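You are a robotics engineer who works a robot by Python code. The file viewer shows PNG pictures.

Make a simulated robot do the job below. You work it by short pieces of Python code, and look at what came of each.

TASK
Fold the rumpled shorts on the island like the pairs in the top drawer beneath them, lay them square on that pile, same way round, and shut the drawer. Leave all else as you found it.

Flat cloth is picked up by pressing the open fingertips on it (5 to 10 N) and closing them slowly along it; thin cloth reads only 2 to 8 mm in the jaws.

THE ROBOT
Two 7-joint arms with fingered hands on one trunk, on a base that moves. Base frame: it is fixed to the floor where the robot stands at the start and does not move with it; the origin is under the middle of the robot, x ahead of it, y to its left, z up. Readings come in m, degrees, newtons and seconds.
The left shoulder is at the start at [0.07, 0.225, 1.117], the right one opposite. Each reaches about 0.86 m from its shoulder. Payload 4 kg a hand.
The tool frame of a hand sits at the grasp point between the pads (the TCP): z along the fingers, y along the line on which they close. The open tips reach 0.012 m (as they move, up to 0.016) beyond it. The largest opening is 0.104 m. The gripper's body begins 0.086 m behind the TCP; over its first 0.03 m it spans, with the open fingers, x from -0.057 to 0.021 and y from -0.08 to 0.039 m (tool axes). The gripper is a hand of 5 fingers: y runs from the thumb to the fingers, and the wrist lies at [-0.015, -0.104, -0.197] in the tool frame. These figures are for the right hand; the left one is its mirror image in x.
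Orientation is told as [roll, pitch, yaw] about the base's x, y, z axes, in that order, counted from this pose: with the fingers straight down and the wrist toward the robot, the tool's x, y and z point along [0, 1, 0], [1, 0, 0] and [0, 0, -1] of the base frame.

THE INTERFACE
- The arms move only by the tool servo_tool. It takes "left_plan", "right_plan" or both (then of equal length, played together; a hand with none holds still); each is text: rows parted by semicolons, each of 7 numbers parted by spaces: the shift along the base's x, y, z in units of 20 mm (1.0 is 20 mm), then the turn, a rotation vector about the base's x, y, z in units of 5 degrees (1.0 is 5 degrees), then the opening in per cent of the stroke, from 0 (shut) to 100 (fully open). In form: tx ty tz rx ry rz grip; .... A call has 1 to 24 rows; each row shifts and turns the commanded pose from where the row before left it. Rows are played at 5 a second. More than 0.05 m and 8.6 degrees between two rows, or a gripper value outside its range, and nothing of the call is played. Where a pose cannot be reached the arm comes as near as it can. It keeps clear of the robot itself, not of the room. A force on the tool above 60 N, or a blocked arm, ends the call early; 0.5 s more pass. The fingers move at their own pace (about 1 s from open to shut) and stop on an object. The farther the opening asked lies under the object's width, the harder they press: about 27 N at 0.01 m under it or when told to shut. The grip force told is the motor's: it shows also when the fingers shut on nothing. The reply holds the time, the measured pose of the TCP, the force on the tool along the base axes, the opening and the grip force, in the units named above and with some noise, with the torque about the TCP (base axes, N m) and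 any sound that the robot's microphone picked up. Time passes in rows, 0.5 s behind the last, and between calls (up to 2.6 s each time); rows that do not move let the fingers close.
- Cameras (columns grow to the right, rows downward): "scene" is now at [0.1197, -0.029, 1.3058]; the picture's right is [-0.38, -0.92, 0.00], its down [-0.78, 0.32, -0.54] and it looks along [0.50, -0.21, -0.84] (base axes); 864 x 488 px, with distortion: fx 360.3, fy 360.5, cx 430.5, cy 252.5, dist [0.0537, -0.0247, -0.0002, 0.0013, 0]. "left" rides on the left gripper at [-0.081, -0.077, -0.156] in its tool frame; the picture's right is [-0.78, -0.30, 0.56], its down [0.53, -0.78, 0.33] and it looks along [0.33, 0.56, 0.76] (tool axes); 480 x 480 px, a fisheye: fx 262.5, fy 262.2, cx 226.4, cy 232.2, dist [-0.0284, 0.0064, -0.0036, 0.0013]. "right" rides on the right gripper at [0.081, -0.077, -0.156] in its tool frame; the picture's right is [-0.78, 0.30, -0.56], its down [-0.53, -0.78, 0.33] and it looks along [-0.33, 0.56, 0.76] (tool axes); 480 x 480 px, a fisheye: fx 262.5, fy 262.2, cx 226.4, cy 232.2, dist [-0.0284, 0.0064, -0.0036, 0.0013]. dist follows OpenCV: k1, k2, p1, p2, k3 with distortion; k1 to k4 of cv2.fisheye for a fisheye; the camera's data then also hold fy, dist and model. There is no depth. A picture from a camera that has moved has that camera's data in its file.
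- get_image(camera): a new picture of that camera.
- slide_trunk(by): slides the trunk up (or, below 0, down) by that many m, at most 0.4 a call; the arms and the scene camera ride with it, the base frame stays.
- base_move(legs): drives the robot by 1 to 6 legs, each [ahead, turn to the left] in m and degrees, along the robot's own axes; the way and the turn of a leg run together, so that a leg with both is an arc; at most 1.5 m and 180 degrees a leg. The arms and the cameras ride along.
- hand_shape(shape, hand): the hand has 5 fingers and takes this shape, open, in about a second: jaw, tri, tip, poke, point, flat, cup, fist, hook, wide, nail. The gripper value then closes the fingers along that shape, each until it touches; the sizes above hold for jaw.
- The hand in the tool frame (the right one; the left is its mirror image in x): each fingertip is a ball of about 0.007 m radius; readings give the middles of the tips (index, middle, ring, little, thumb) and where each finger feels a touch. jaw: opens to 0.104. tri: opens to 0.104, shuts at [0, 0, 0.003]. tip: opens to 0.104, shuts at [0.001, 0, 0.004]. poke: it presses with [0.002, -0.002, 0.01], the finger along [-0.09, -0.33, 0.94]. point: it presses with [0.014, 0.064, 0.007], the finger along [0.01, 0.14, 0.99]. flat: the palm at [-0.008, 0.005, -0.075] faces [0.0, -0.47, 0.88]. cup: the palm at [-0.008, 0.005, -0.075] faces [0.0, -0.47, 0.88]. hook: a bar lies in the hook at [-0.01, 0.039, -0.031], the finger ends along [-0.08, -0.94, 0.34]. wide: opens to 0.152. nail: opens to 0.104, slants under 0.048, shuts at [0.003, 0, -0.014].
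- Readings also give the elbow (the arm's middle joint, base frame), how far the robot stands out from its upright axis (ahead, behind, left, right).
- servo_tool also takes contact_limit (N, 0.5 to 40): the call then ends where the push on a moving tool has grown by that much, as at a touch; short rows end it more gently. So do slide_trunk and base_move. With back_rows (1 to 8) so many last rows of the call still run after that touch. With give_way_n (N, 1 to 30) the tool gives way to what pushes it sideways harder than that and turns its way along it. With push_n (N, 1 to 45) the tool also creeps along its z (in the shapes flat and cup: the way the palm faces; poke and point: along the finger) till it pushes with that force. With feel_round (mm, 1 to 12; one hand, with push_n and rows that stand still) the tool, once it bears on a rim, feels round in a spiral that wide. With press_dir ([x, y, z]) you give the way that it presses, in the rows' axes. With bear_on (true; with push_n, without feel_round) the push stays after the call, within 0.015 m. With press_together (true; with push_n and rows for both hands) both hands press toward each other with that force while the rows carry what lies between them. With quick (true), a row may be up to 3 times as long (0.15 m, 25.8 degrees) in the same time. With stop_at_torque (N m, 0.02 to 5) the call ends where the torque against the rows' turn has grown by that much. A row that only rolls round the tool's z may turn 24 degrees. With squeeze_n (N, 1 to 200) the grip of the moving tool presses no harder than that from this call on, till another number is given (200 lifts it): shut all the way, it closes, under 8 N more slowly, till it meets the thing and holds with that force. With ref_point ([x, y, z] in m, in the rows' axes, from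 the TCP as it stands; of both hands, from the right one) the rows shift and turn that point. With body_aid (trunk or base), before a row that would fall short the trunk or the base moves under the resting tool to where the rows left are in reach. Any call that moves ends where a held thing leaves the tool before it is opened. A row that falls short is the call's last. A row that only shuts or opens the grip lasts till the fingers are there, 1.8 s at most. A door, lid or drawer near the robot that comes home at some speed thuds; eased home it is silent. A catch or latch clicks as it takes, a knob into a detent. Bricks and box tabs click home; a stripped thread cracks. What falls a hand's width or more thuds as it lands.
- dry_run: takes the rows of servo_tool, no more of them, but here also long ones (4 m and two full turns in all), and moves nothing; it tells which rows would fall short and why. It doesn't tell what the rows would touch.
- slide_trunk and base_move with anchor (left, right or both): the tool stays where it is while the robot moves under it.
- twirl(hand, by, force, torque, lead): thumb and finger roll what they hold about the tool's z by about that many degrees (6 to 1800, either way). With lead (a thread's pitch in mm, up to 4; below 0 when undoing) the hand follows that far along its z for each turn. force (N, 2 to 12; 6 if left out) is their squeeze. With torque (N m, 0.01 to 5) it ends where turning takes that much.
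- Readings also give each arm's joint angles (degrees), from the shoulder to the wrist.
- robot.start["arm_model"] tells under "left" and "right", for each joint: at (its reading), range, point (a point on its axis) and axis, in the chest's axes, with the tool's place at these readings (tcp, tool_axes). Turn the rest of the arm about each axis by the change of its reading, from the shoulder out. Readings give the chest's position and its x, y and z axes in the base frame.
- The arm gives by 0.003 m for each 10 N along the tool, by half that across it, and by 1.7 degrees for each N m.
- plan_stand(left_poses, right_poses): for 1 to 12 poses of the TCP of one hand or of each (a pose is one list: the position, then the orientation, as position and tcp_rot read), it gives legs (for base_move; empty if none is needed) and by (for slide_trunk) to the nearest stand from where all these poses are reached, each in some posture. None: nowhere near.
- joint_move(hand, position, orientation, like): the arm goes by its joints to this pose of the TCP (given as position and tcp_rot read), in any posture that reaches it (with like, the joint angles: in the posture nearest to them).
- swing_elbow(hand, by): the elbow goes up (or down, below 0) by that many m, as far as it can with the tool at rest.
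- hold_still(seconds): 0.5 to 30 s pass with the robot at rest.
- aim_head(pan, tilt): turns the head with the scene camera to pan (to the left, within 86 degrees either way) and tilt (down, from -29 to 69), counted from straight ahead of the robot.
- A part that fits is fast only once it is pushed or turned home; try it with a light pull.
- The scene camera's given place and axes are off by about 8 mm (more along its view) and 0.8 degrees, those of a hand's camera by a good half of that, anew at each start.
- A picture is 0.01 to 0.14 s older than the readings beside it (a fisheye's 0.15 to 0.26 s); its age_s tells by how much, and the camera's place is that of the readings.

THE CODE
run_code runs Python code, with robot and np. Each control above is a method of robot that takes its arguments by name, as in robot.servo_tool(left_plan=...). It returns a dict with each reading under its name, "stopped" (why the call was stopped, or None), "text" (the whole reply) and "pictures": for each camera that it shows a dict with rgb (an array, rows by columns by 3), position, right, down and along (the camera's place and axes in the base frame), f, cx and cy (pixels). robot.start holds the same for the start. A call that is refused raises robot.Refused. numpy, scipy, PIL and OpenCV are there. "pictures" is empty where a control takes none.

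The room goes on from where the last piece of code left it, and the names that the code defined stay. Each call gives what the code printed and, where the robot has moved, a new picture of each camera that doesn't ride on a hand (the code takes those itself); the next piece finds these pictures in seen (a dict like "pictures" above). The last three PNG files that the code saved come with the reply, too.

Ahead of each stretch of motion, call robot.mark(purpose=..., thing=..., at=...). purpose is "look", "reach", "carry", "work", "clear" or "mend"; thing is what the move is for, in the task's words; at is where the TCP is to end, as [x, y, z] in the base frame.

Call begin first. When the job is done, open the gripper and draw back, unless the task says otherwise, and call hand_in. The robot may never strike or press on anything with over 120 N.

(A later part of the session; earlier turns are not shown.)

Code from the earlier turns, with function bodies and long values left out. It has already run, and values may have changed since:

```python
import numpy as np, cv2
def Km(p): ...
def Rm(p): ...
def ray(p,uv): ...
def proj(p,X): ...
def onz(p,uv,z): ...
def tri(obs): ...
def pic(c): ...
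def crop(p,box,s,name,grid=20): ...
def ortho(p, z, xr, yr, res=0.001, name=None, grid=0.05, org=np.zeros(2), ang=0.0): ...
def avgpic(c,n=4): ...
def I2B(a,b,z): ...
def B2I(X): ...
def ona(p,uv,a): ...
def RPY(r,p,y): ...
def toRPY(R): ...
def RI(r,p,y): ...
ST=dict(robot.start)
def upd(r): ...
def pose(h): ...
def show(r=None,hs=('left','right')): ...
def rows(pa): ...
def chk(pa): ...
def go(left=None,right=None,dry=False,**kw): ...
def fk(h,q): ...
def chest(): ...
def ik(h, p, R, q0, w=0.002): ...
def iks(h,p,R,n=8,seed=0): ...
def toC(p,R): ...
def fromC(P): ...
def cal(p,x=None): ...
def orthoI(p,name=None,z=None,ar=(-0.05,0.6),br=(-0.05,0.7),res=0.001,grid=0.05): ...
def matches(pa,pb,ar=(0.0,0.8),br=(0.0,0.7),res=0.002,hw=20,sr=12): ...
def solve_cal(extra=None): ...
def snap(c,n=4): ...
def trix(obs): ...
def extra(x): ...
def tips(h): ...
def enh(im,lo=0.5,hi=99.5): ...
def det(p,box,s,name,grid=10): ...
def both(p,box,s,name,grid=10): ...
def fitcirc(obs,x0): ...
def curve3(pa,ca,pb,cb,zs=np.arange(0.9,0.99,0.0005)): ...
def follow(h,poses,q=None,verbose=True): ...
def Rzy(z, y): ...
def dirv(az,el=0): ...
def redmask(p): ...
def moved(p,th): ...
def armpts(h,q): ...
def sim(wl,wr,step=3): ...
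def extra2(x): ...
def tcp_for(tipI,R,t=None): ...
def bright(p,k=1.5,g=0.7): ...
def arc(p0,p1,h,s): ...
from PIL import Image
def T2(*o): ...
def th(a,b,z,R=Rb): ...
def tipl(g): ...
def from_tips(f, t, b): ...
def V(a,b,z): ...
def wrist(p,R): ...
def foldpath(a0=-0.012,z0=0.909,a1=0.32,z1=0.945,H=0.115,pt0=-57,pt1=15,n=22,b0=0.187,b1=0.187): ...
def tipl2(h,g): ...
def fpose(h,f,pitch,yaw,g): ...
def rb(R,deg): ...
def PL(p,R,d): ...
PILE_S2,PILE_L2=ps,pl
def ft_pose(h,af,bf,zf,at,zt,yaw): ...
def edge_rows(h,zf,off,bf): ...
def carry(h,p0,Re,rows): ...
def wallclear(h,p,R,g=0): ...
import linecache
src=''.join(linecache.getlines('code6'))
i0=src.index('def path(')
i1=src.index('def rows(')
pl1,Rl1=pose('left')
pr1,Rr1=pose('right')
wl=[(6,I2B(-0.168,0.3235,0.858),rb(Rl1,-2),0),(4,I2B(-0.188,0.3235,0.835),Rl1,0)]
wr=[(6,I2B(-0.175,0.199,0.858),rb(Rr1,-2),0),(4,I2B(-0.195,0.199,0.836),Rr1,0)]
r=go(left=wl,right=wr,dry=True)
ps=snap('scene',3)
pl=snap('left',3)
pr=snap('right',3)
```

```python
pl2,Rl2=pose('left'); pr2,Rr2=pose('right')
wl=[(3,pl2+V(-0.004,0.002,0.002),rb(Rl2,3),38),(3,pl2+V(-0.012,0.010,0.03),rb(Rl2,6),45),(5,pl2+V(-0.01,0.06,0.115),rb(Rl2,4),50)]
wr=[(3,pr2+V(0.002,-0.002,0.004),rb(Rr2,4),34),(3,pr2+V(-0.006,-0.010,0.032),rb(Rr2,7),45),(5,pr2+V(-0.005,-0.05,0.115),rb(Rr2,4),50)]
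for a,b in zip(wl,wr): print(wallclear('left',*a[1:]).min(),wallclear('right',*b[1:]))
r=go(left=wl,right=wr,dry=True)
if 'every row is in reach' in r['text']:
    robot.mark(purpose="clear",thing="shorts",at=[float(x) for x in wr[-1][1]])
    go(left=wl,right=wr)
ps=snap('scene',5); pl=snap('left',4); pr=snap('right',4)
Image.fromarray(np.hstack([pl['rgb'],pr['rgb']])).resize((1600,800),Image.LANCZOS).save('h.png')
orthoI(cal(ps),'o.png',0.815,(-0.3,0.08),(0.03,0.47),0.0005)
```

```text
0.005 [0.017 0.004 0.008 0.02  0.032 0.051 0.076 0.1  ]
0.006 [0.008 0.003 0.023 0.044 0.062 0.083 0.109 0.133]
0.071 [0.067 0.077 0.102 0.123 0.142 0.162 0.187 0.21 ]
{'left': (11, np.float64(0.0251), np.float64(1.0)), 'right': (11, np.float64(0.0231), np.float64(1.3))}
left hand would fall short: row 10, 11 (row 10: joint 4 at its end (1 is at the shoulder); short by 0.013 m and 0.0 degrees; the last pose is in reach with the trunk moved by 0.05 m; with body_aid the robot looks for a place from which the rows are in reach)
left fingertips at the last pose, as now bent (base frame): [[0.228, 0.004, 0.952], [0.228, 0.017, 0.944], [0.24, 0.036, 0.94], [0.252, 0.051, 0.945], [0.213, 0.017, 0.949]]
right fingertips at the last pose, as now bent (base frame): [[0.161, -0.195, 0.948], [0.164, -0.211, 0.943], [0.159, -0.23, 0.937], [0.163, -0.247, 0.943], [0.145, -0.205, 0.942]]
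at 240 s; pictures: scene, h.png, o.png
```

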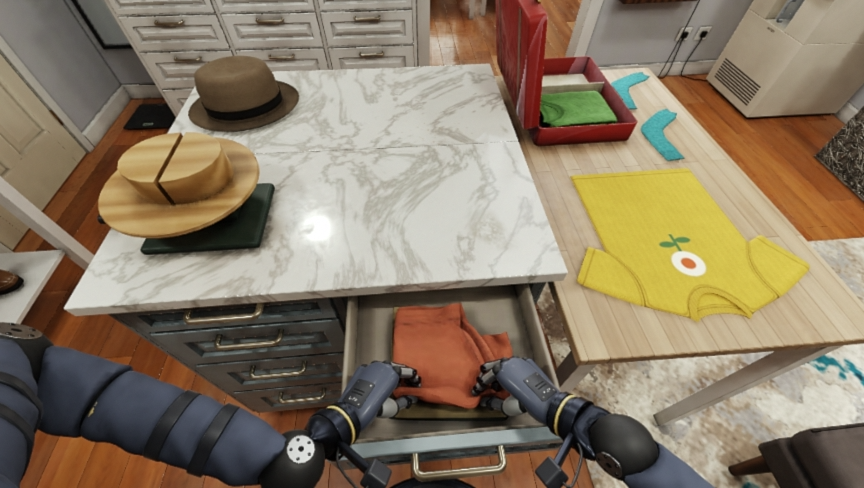

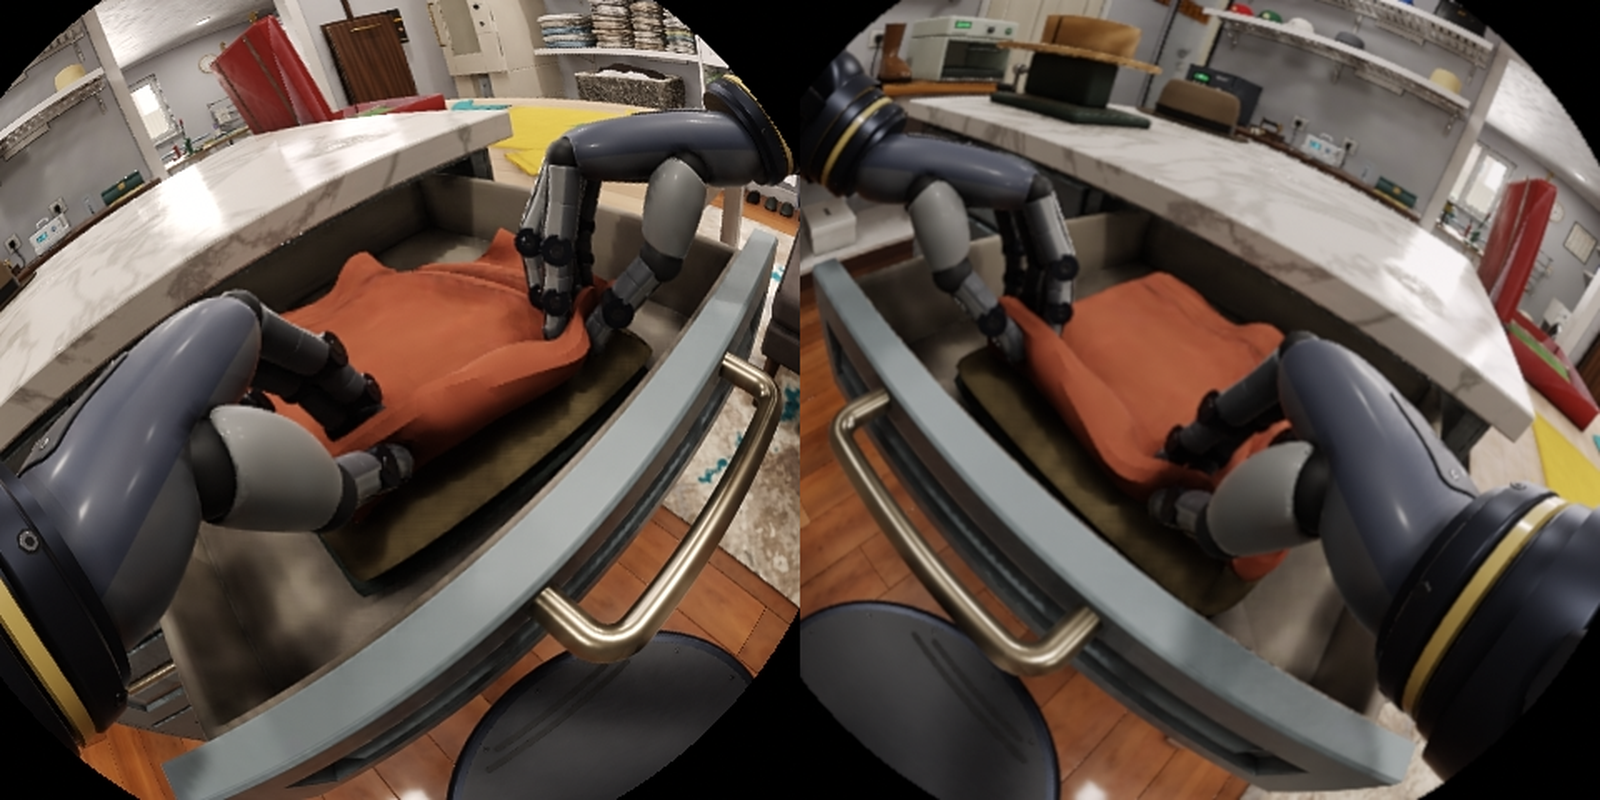

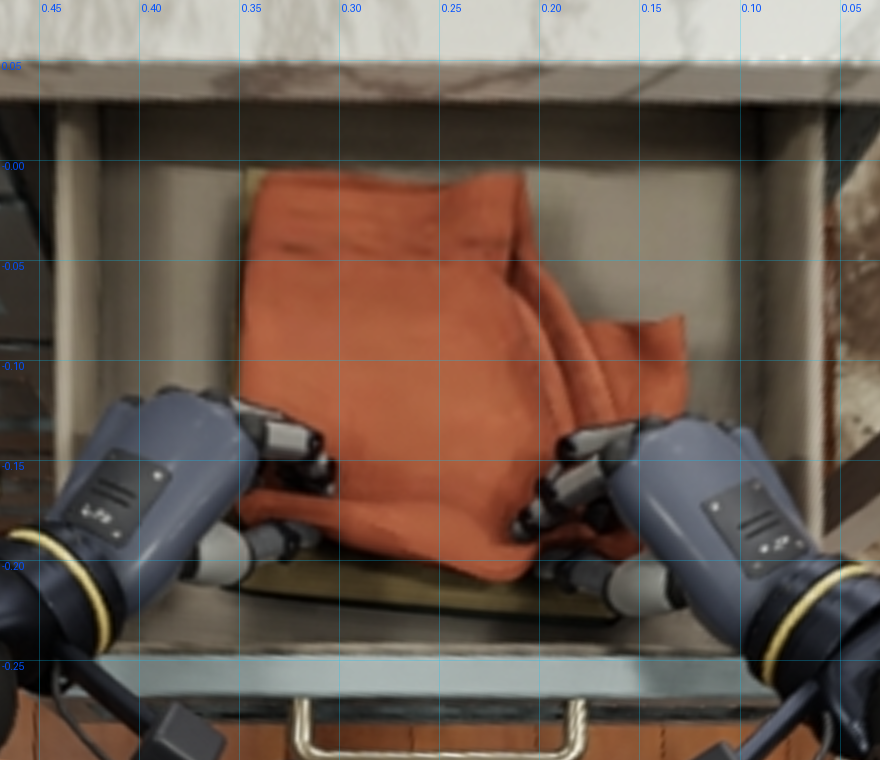

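```python
wl=[(3,pl2+V(-0.001,0.002,0.003),rb(Rl2,3),35),(3,pl2+V(-0.008,0.010,0.032),rb(Rl2,5),42),(5,pl2+V(0.01,0.055,0.095),rb(Rl2,-10),50)]
wr=[(3,pr2+V(0.004,-0.002,0.005),rb(Rr2,4),32),(3,pr2+V(-0.002,-0.010,0.034),rb(Rr2,6),42),(5,pr2+V(0.015,-0.05,0.10),rb(Rr2,-8),50)]
for a,b in zip(wl,wr): print(wallclear('left',*a[1:]).min(),wallclear('right',*b[1:]))
r=go(left=wl,right=wr,dry=True)
if 'every row is in reach' in r['text']:
    robot.mark(purpose="clear",thing="shorts",at=[float(x) for x in wr[-1][1]])
    go(left=wl,right=wr)
ps=snap('scene',5); pl=snap('left',4); pr=snap('right',4)
Image.fromarray(np.hstack([pl['rgb'],pr['rgb']])).resize((1600,800),Image.LANCZOS).save('h.png')
orthoI(cal(ps),'o.png',0.815,(-0.3,0.08),(0.03,0.47),0.0005)
```

```text
0.01 [0.02  0.007 0.011 0.022 0.034 0.052 0.076 0.101]
0.011 [0.014 0.008 0.026 0.046 0.063 0.083 0.109 0.133]
0.059 [0.058 0.06  0.08  0.101 0.116 0.129 0.149 0.171]
{'left': (11, np.float64(0.0199), np.float64(3.0)), 'right': (11, np.float64(0.0195), np.float64(2.8))}
every row is in reach
left fingertips at the last pose, as now bent (base frame): [[0.245, -0.006, 0.936], [0.247, 0.007, 0.926], [0.26, 0.025, 0.924], [0.27, 0.041, 0.931], [0.231, 0.007, 0.928]]
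right fingertips at the last pose, as now bent (base frame): [[0.18, -0.201, 0.934], [0.184, -0.217, 0.93], [0.18, -0.236, 0.925], [0.183, -0.253, 0.932], [0.166, -0.211, 0.925]]
stopped: None
left I [-0.1776  0.3791  0.9284] rpyI [-18.5 -25.5 -22.9] F [-0.8, 0.1, 0.4] gap 0.0514 gf 0.1 elbI [-0.257  0.802  1.17 ] q [57.1, 62.4, -123.1, 142.2, -44.1, -57.3, 115.9]
right I [-0.1821  0.1496  0.9339] rpyI [ 19.3 -25.2  22.5] F [0.6, -0.1, -0.4] gap 0.0515 gf 0.1 elbI [-0.564 -0.17   1.077] q [-30.3, 51.2, -12.0, 138.0, 38.6, -24.0, 13.7]
base I [-0.507   0.3078] -20.0 chest z 1.2673 t 243.0
at 243 s; pictures: scene, h.png, o.png
```

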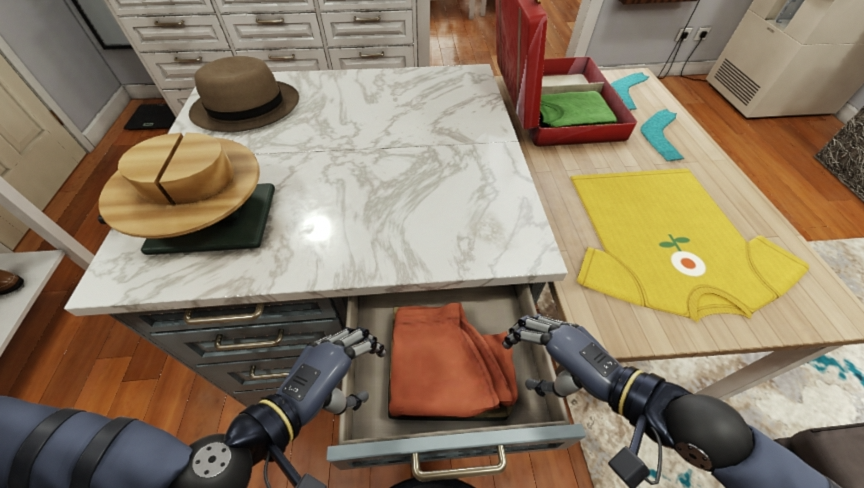

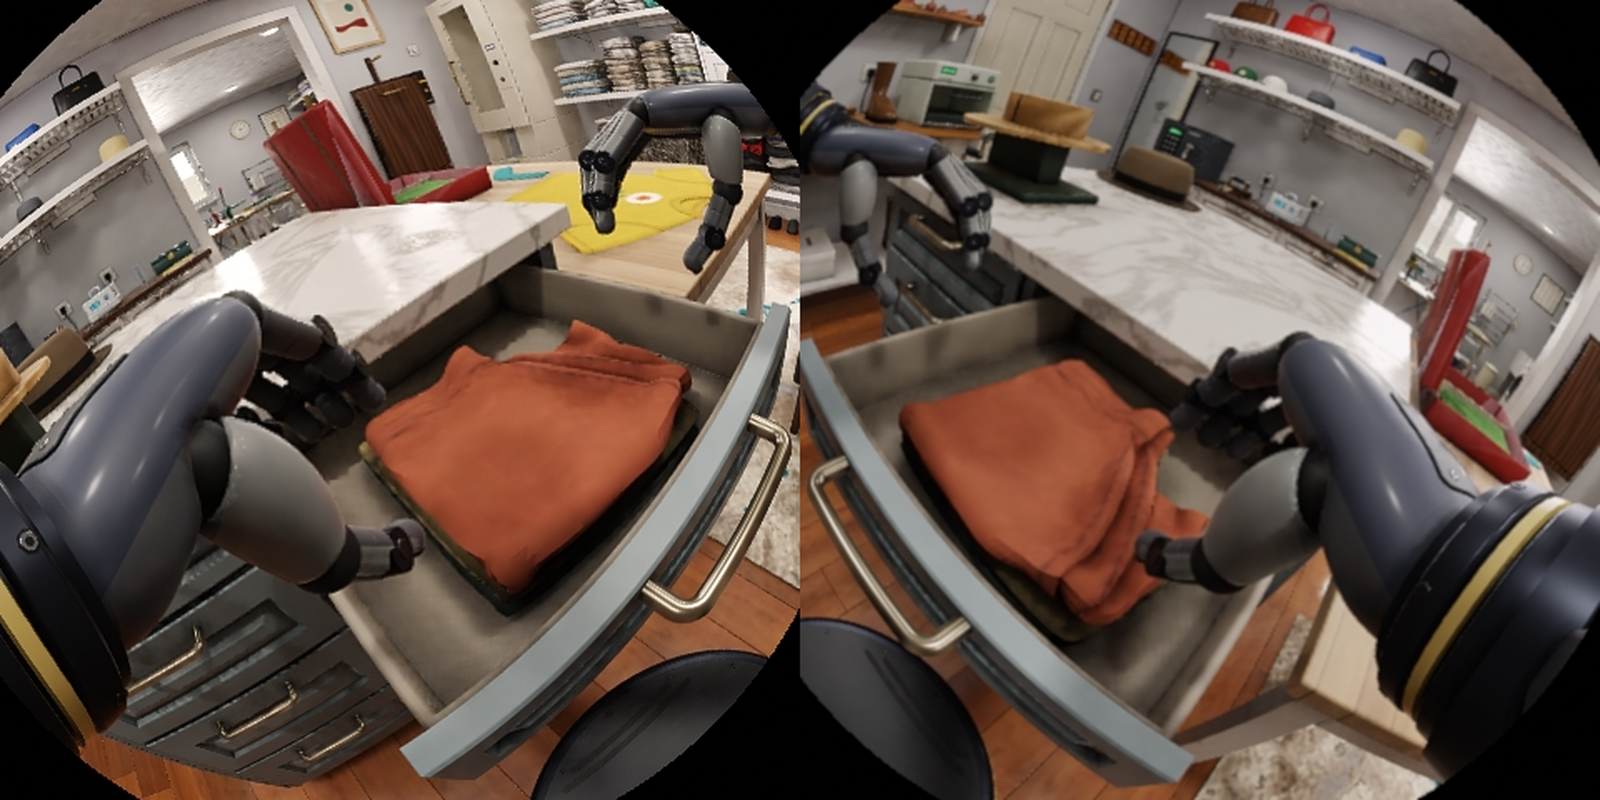

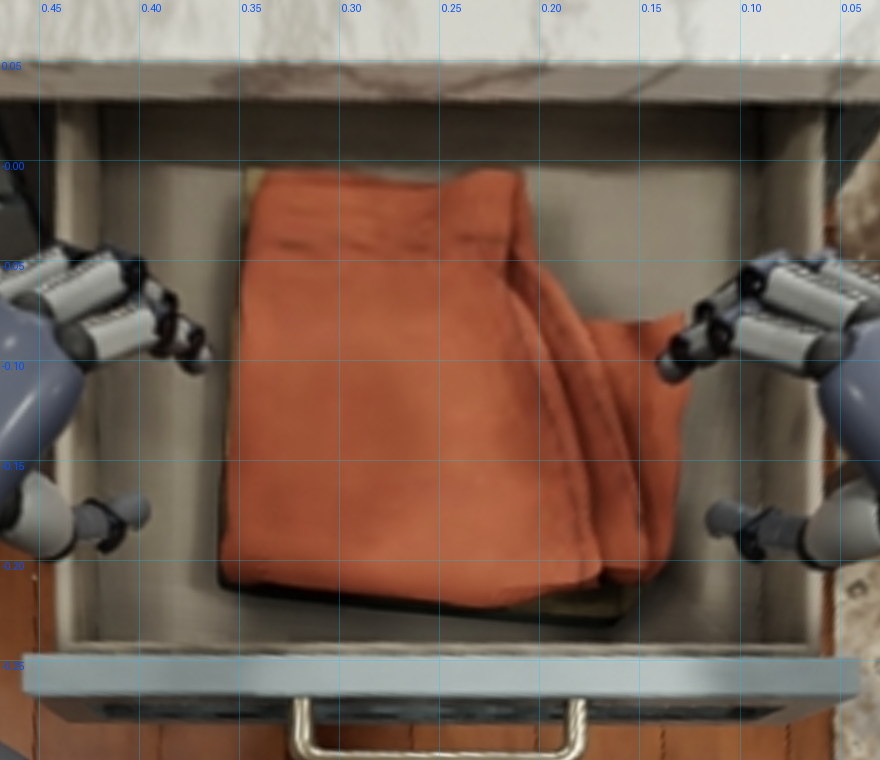

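```python
ps=snap('scene',8); pl=snap('left',8); pr=snap('right',8)
cs_,cl_,cr_=cal(ps),cal(pl),cal(pr)
crop(pl,(200,140,440,380),5,'cl.png',10)
crop(pr,(40,170,270,400),5,'cr.png',10)
crop(ps,(375,285,535,430),7,'cs.png',10)
for nm,c in (('l',cl_),('r',cr_),('s',cs_)): print(nm,np.round(B2I(np.array(c['position'])),3))
```

```text
l [-0.315  0.407  1.046]
r [-0.332  0.12   1.066]
s [-0.371  0.303  1.472]
at 243 s; pictures: cl.png, cr.png, cs.png
```

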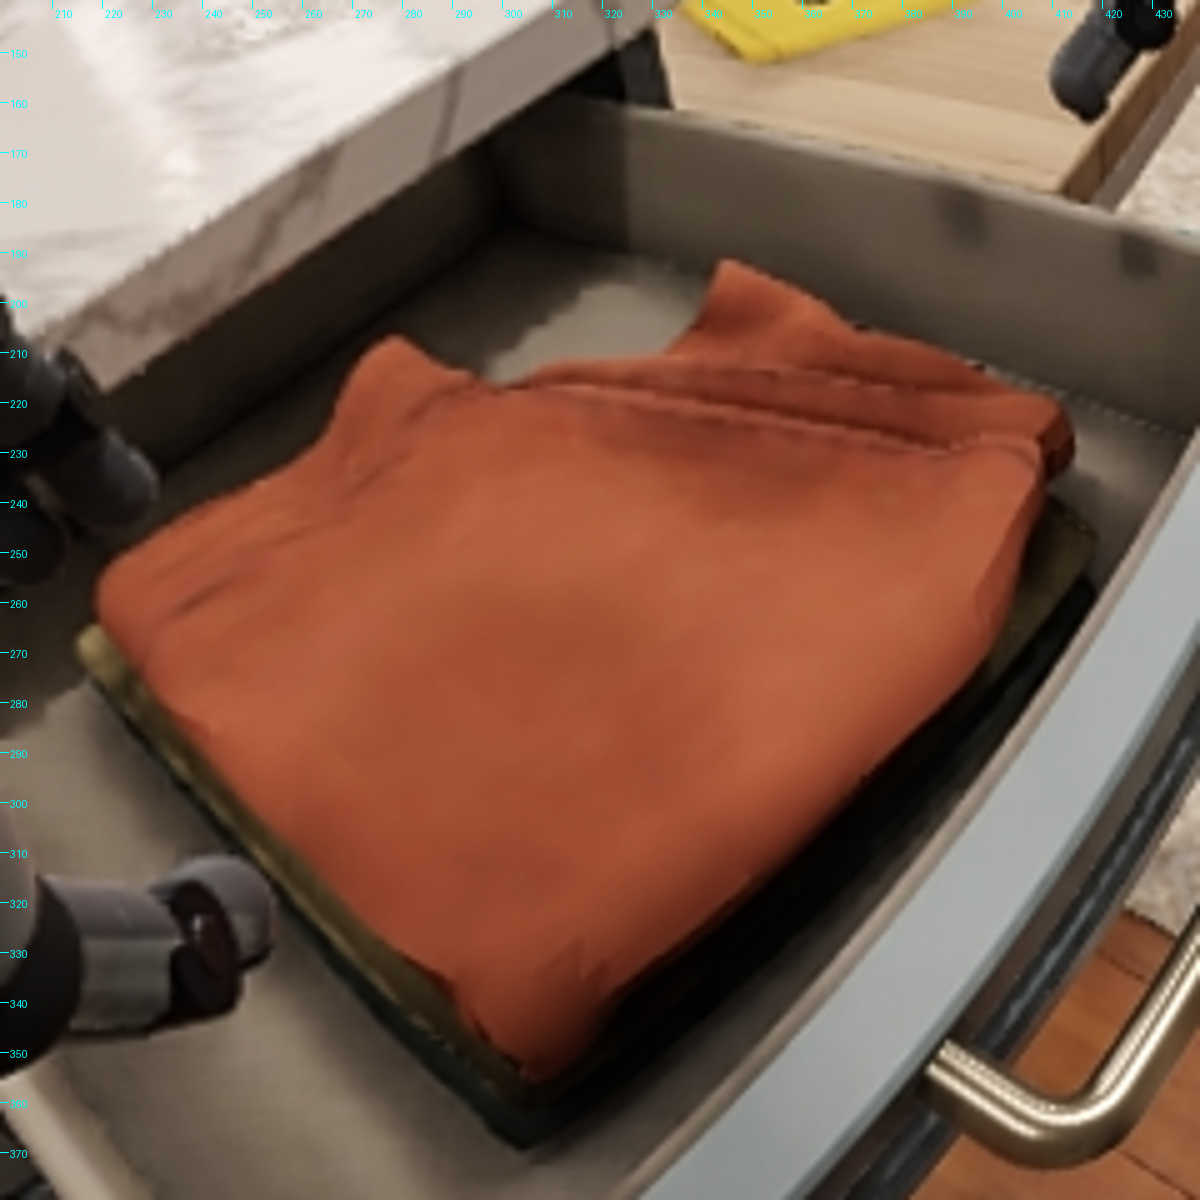

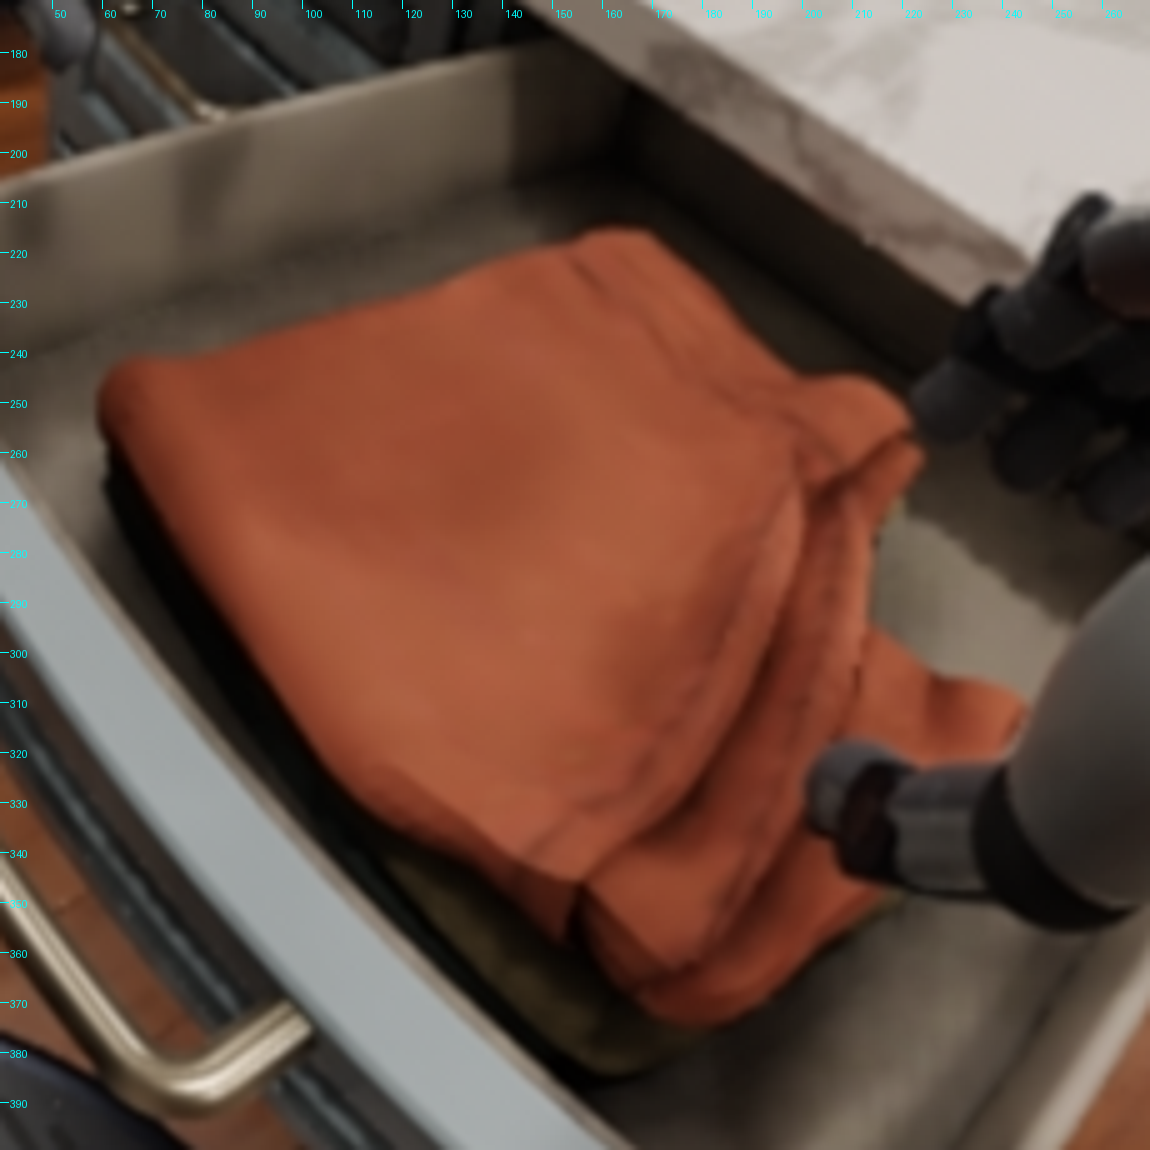

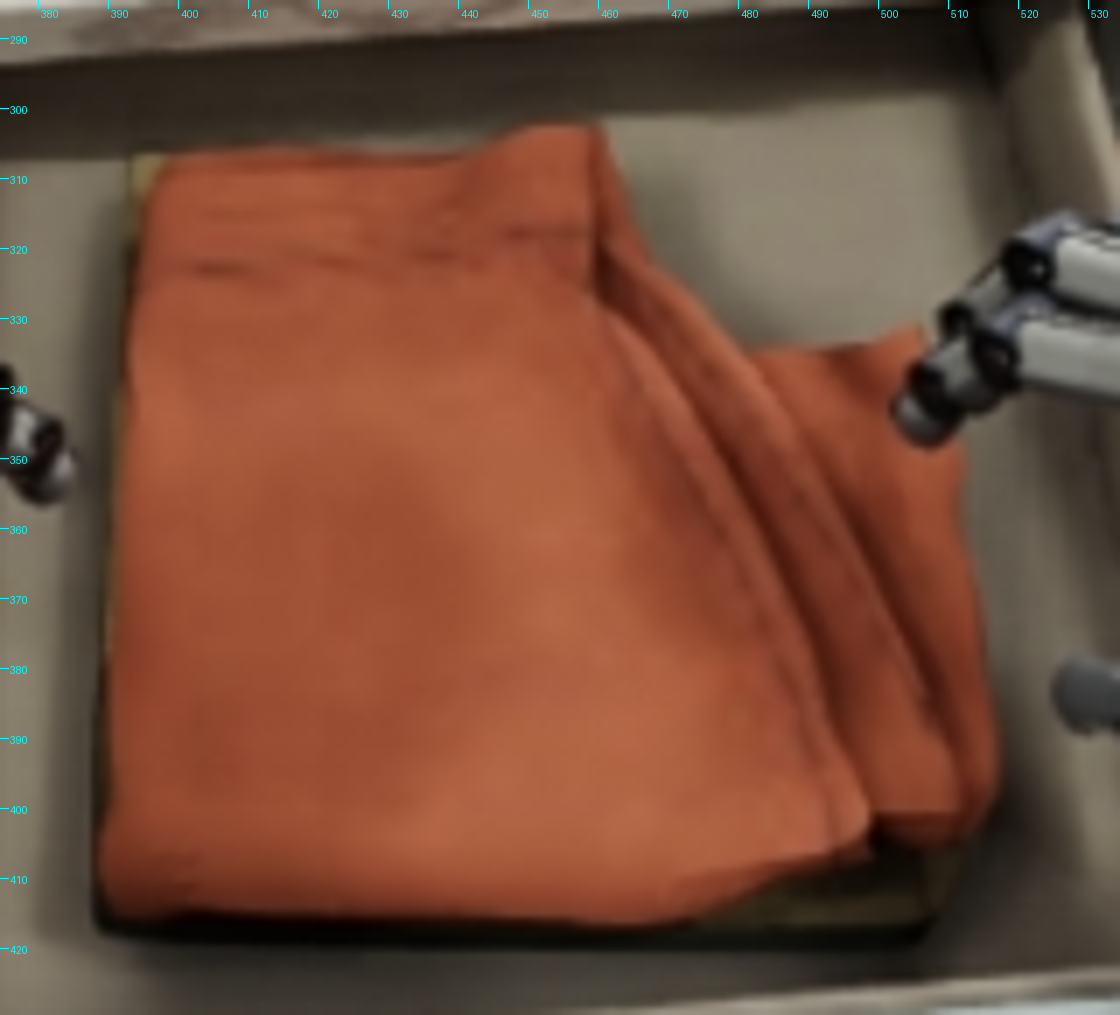

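```python
print('waist R top',T2((cs_,(459,302.3)),(cr_,(222,254.5)),(cl_,(279,207))))
print('fold R outer',T2((cs_,(498.7,401.5)),(cr_,(156,345.5)),(cl_,(406,227.5))))
print('fold R inner',T2((cs_,(512,400.5)),(cr_,(176,363.5)),(cl_,(411.5,221))))
print('hem corner',T2((cs_,(506,330.7)),(cr_,(244.5,311)),(cl_,(344.5,191.5))))
print('fold L low',T2((cs_,(390,414)),(cl_,(306,355)),(cr_,(61,258))))
for z in (0.83,0.84,0.85):
    X=onz(cr_,(66,241.5),z); print('fold L top',z,np.round(B2I(X),3),np.round(proj(cs_,X),1),np.round(proj(cl_,X),1))
# upper edge of the opening, seen earlier from below the counter: slab's lower edge in these pictures
for uv in [(260,190.5),(310,160)]: print(np.round(B2I(ona(cl_,uv,-0.005)),4))
for uv in [(170,188),(225,227)]: print(np.round(B2I(ona(cr_,uv,-0.005)),4))
im=orthoI(cs_,'o2.png',0.82,(-0.27,0.05),(0.08,0.42),0.0004)
orthoI(cal(PILE_S2),'o1.png',0.801,(-0.2735,0.0465),(0.08,0.42),0.0004)
A=np.array(Image.open('o1.png').convert('RGB')).astype(float); B=np.array(Image.open('o2.png').convert('RGB')).astype(float)
h=min(A.shape[0],B.shape[0]); Image.fromarray((0.5*A[:h]+0.5*B[:h]).astype(np.uint8)).save('ov.png')
```

```text
waist R top (array([-0.0161,  0.2148,  0.8342]), ([array([-0.4,  0. ]), array([ 0.6, -0.4]), array([0.6, 0.3])],))
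fold R outer (array([-0.2113,  0.1752,  0.8411]), ([array([-0. ,  0.3]), array([0. , 0.2]), array([-0.4, -0.2])],))
fold R inner (array([-0.2085,  0.1506,  0.833 ]), ([array([ 0.1, -0.3]), array([-0.8,  0.4]), array([-0.2, -0.2])],))
hem corner (array([-0.0846,  0.1335,  0.8325]), ([array([-0.1,  0.5]), array([ 1. , -0.5]), array([0. , 0.4])],))
fold L low (array([-0.2069,  0.3564,  0.8083]), ([array([1.1, 0.1]), array([-1.1,  0.9]), array([-0.1, -0.5])],))
fold L top 0.83 [[-0.196  0.359  0.83 ]] [[388.2 404.1]] [[291.8 341.9]]
fold L top 0.84 [[-0.202  0.349  0.84 ]] [[393.8 405.5]] [[302.1 332.9]]
fold L top 0.85 [[-0.208  0.339  0.85 ]] [[399.7 406.9]] [[312.9 323.1]]
[[-0.005   0.2313  0.8726]]
[[-0.005   0.1153  0.8676]]
[[-0.005   0.3515  0.8721]]
[[-0.005   0.2336  0.87  ]]
at 243 s; pictures: o2.png, o1.png, ov.png
```

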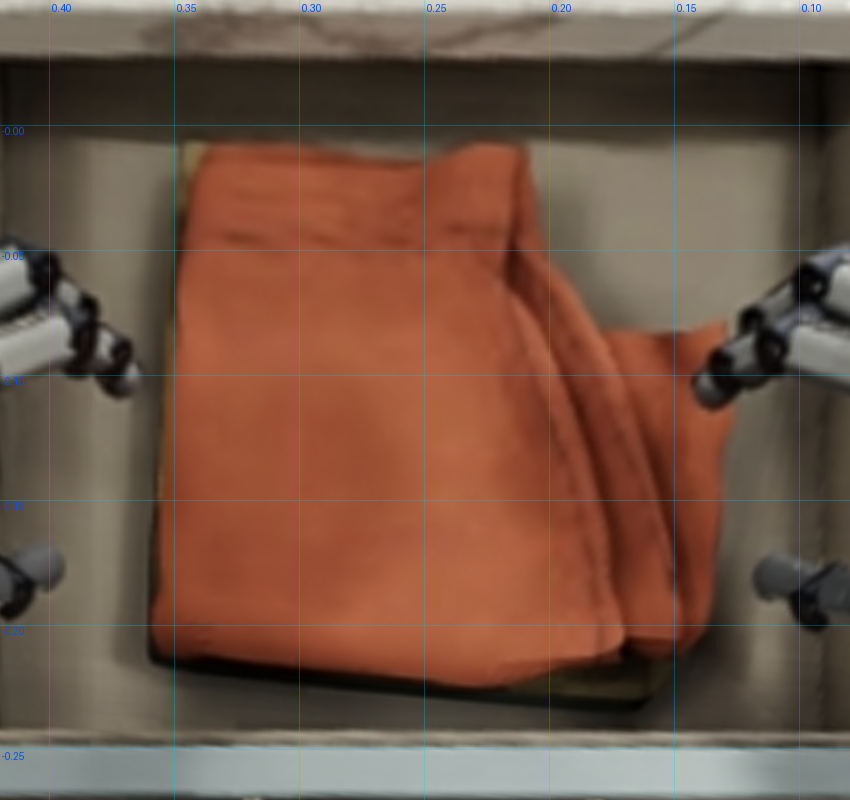

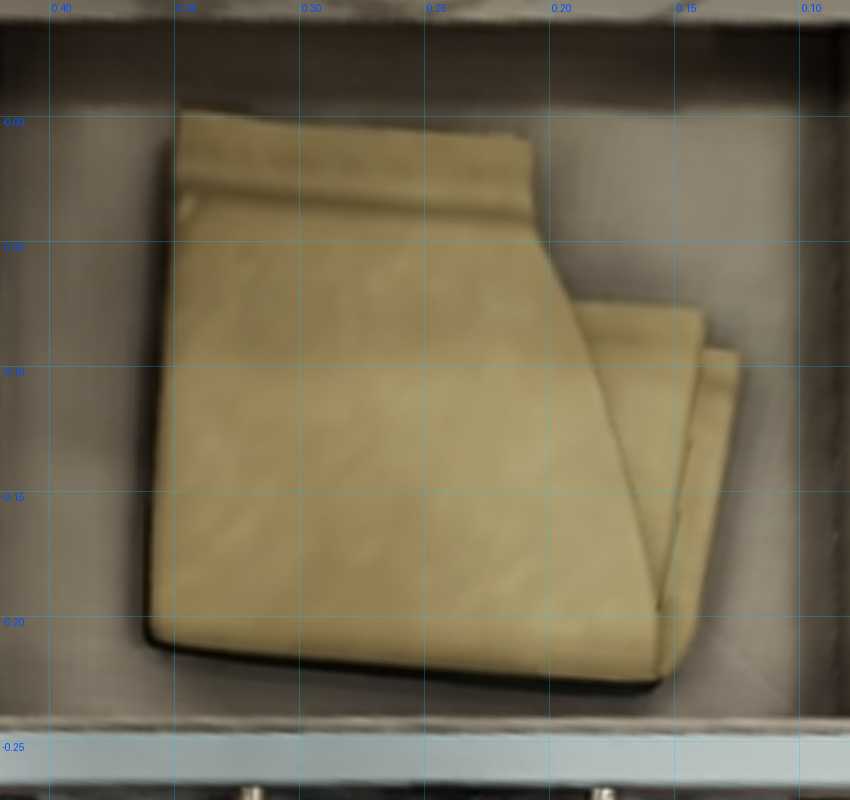

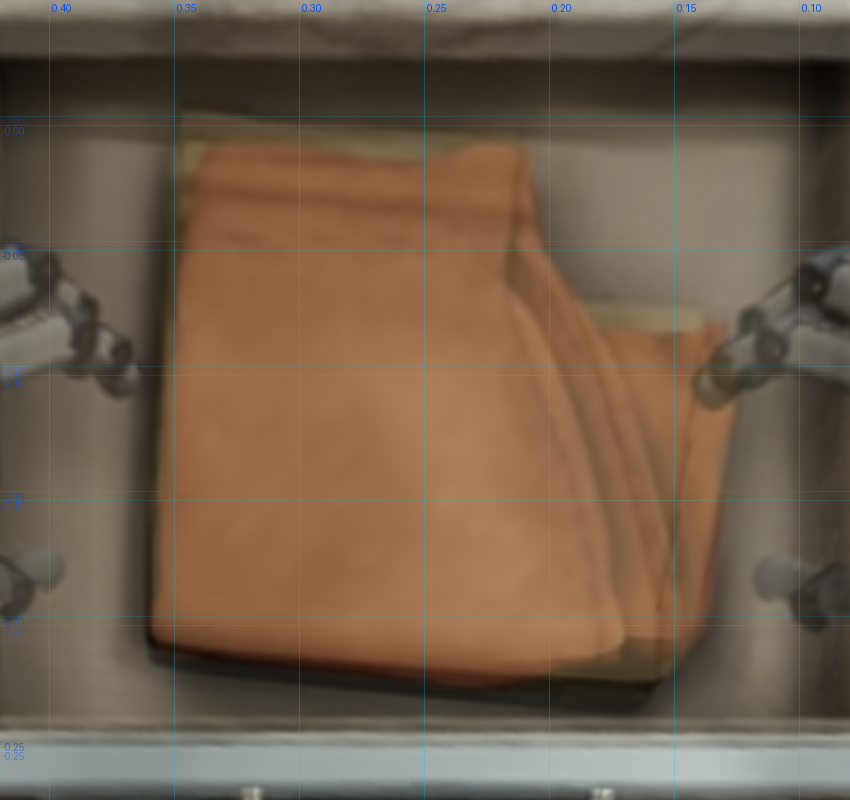

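```python
Rp=RI(0,-76,15)
wr=[(7,I2B(-0.295,0.205,0.94),RI(4,-62,18),20),(4,I2B(-0.342,0.243,0.895),RI(0,-73,16),6),(4,I2B(-0.335,0.25,0.839),Rp,4)]
wl=[(11,I2B(-0.21,0.55,0.945),RI(0,-52,-15),100),(4,None,None,100)]
r=go(left=wl,right=wr,dry=True)
r2=go(right=[(5,)+wr[0][1:],(3,)+wr[1][1:],(2,)+wr[2][1:],(10,I2B(-0.015,0.25,0.839),Rp,4)],dry=True)
# where the bar is now
print(T2((cs_,(415.5,475)),(cl_,(411,369.5))) if False else '', np.round(B2I(onz(cs_,(458,472),0.839)),4))
if 'every row is in reach' in r['text'] and 'every row is in reach' in r2['text']:
    robot.mark(purpose="reach",thing="top drawer",at=[float(x) for x in wr[-1][1]])
    go(left=wl,right=wr)
    print(np.round([B2I(t) for t in tips('right')],4))
ps=snap('scene',3); pl=snap('left',3); pr=snap('right',3)
Image.fromarray(np.hstack([pl['rgb'],pr['rgb']])).resize((1600,800),Image.LANCZOS).save('h.png')
crop(pr,(100,180,340,400),4,'cr.png',10)
```

```text
{'left': (15, np.float64(0.0268), np.float64(3.3)), 'right': (15, np.float64(0.0224), np.float64(5.9))}
every row is in reach
left fingertips at the last pose, as now bent (base frame): [[0.267, 0.167, 0.97], [0.276, 0.182, 0.97], [0.282, 0.198, 0.973], [0.282, 0.215, 0.982], [0.234, 0.193, 0.918]]
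right fingertips at the last pose, as now bent (base frame): [[0.064, -0.067, 0.869], [0.065, -0.084, 0.87], [0.061, -0.1, 0.872], [0.05, -0.115, 0.876], [0.048, -0.073, 0.805]]
{'right': (20, np.float64(0.0536), np.float64(8.2))}
every row is in reach
right fingertips at the last pose, as now bent (base frame): [[0.374, -0.15, 0.869], [0.374, -0.167, 0.87], [0.37, -0.183, 0.872], [0.359, -0.198, 0.876], [0.357, -0.156, 0.805]]
 [[-0.3031  0.2559  0.839 ]]
stopped: None
left I [-0.211   0.5494  0.9462] rpyI [ -0.1 -51.8 -15.2] F [0.0, 0.5, -0.2] gap 0.1034 gf 0.0 elbI [-0.365  0.844  1.194] q [28.9, 79.0, -123.1, 131.8, -94.7, -88.1, 128.4]
right I [-0.3341  0.2497  0.8375] rpyI [  0.1 -75.9  14.6] F [-0.2, 0.2, 0.0] gap 0.0068 gf 0.0 elbI [-0.673  0.037  1.022] q [-44.2, 12.6, -33.9, 84.3, 6.3, 75.1, -20.7]
base I [-0.5071  0.3079] -20.0 chest z 1.2677 t 246.5
[[-0.329   0.2571  0.8455]
 [-0.3255  0.2405  0.8458]
 [-0.3251  0.2241  0.8469]
 [-0.3323  0.206   0.8517]
 [-0.3337  0.2497  0.8273]]
at 246 s; pictures: scene, h.png, cr.png
```

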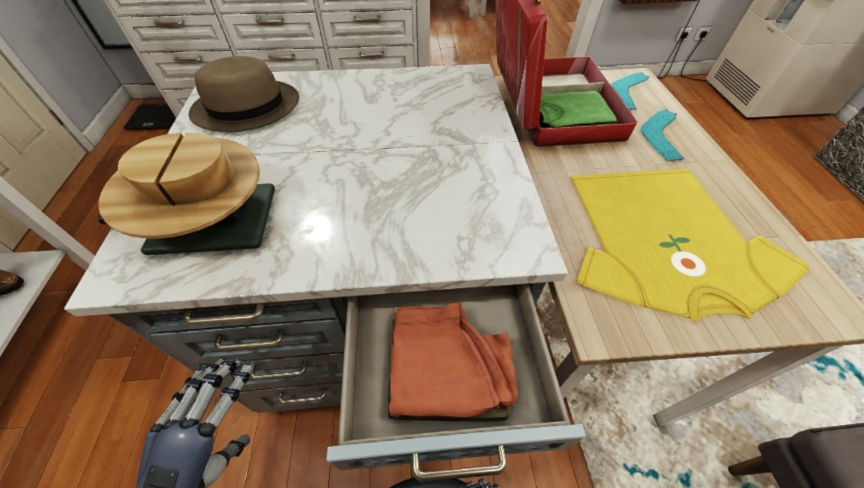

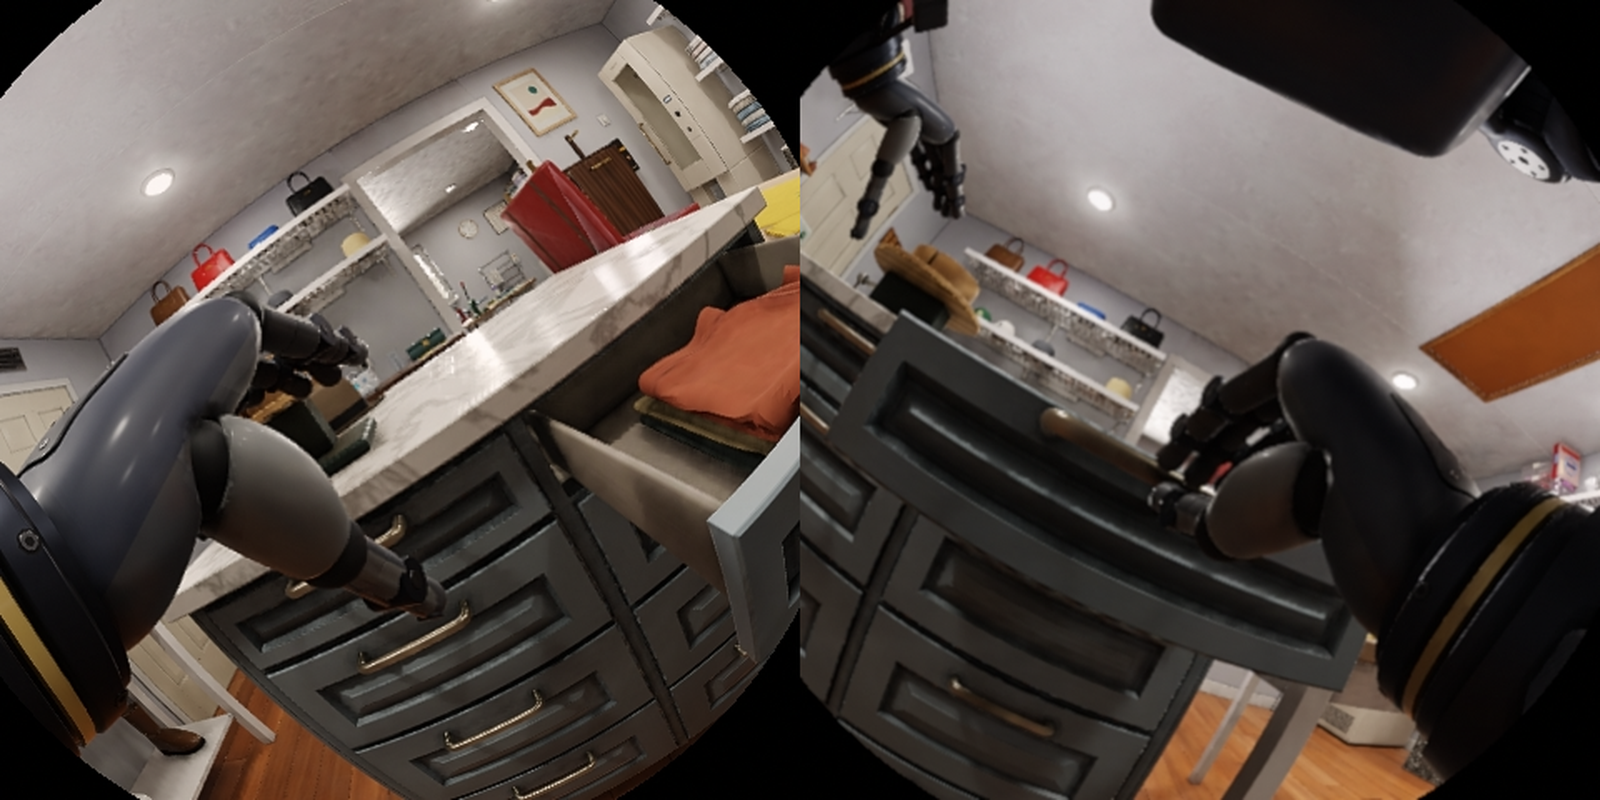

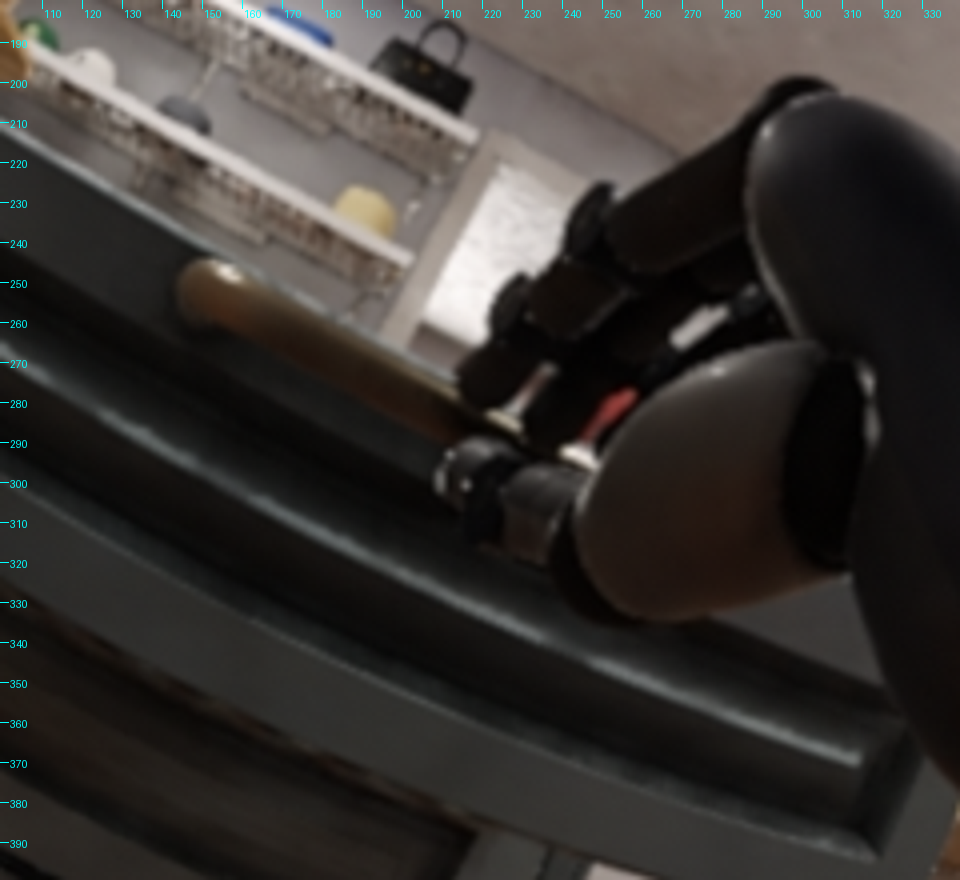

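```python
robot.mark(purpose="work",thing="top drawer",at=[float(x) for x in I2B(-0.027,0.25,0.834)])
wr=[(3,I2B(-0.308,0.25,0.834),Rp,4),(11,I2B(-0.105,0.25,0.834),RI(0,-76,9),4),(3,I2B(-0.075,0.25,0.834),RI(0,-76,8),4)]
r=go(right=wr,dry=True)
if 'every row is in reach' in r['text']:
    go(right=wr)
    print(np.round([B2I(t) for t in tips('right')],4)); print([l for l in ST['text'].split('\n') if 'sound' in l.lower() or 'heard' in l.lower()])
ps=snap('scene',5); pl=snap('left',3)
crop(ps,(300,250,600,400),5,'cs.png',10)
crop(pl,(240,100,480,400),4,'cl.png',10)
```

```text
{'right': (17, np.float64(0.0218), np.float64(0.5))}
every row is in reach
right fingertips at the last pose, as now bent (base frame): [[0.31, -0.135, 0.844], [0.308, -0.152, 0.843], [0.302, -0.167, 0.845], [0.289, -0.182, 0.85], [0.304, -0.14, 0.825]]
stopped: None
left I [-0.2113  0.5492  0.9463] rpyI [ -0.1 -51.8 -15.2] F [-0.9, 0.2, 0.1] gap 0.1034 gf 0.1 elbI [-0.365  0.844  1.194] q [29.0, 79.0, -123.1, 131.9, -94.7, -88.1, 128.4]
right I [-0.0768  0.2512  0.8349] rpyI [  0.1 -76.3   8.2] F [-2.0, 0.8, 0.3] gap 0.0063 gf 0.0 elbI [-0.525  0.091  0.944] q [-15.5, 0.3, -26.8, 75.3, 11.4, 54.2, -18.1]
base I [-0.507   0.3078] -20.0 chest z 1.2676 t 250.4
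[[-0.0714  0.2579  0.8422]
 [-0.0685  0.2412  0.8436]
 [-0.0693  0.2236  0.8449]
 [-0.08    0.2075  0.849 ]
 [-0.0763  0.2511  0.8247]]
[]
at 250 s; pictures: scene, cs.png, cl.png
```

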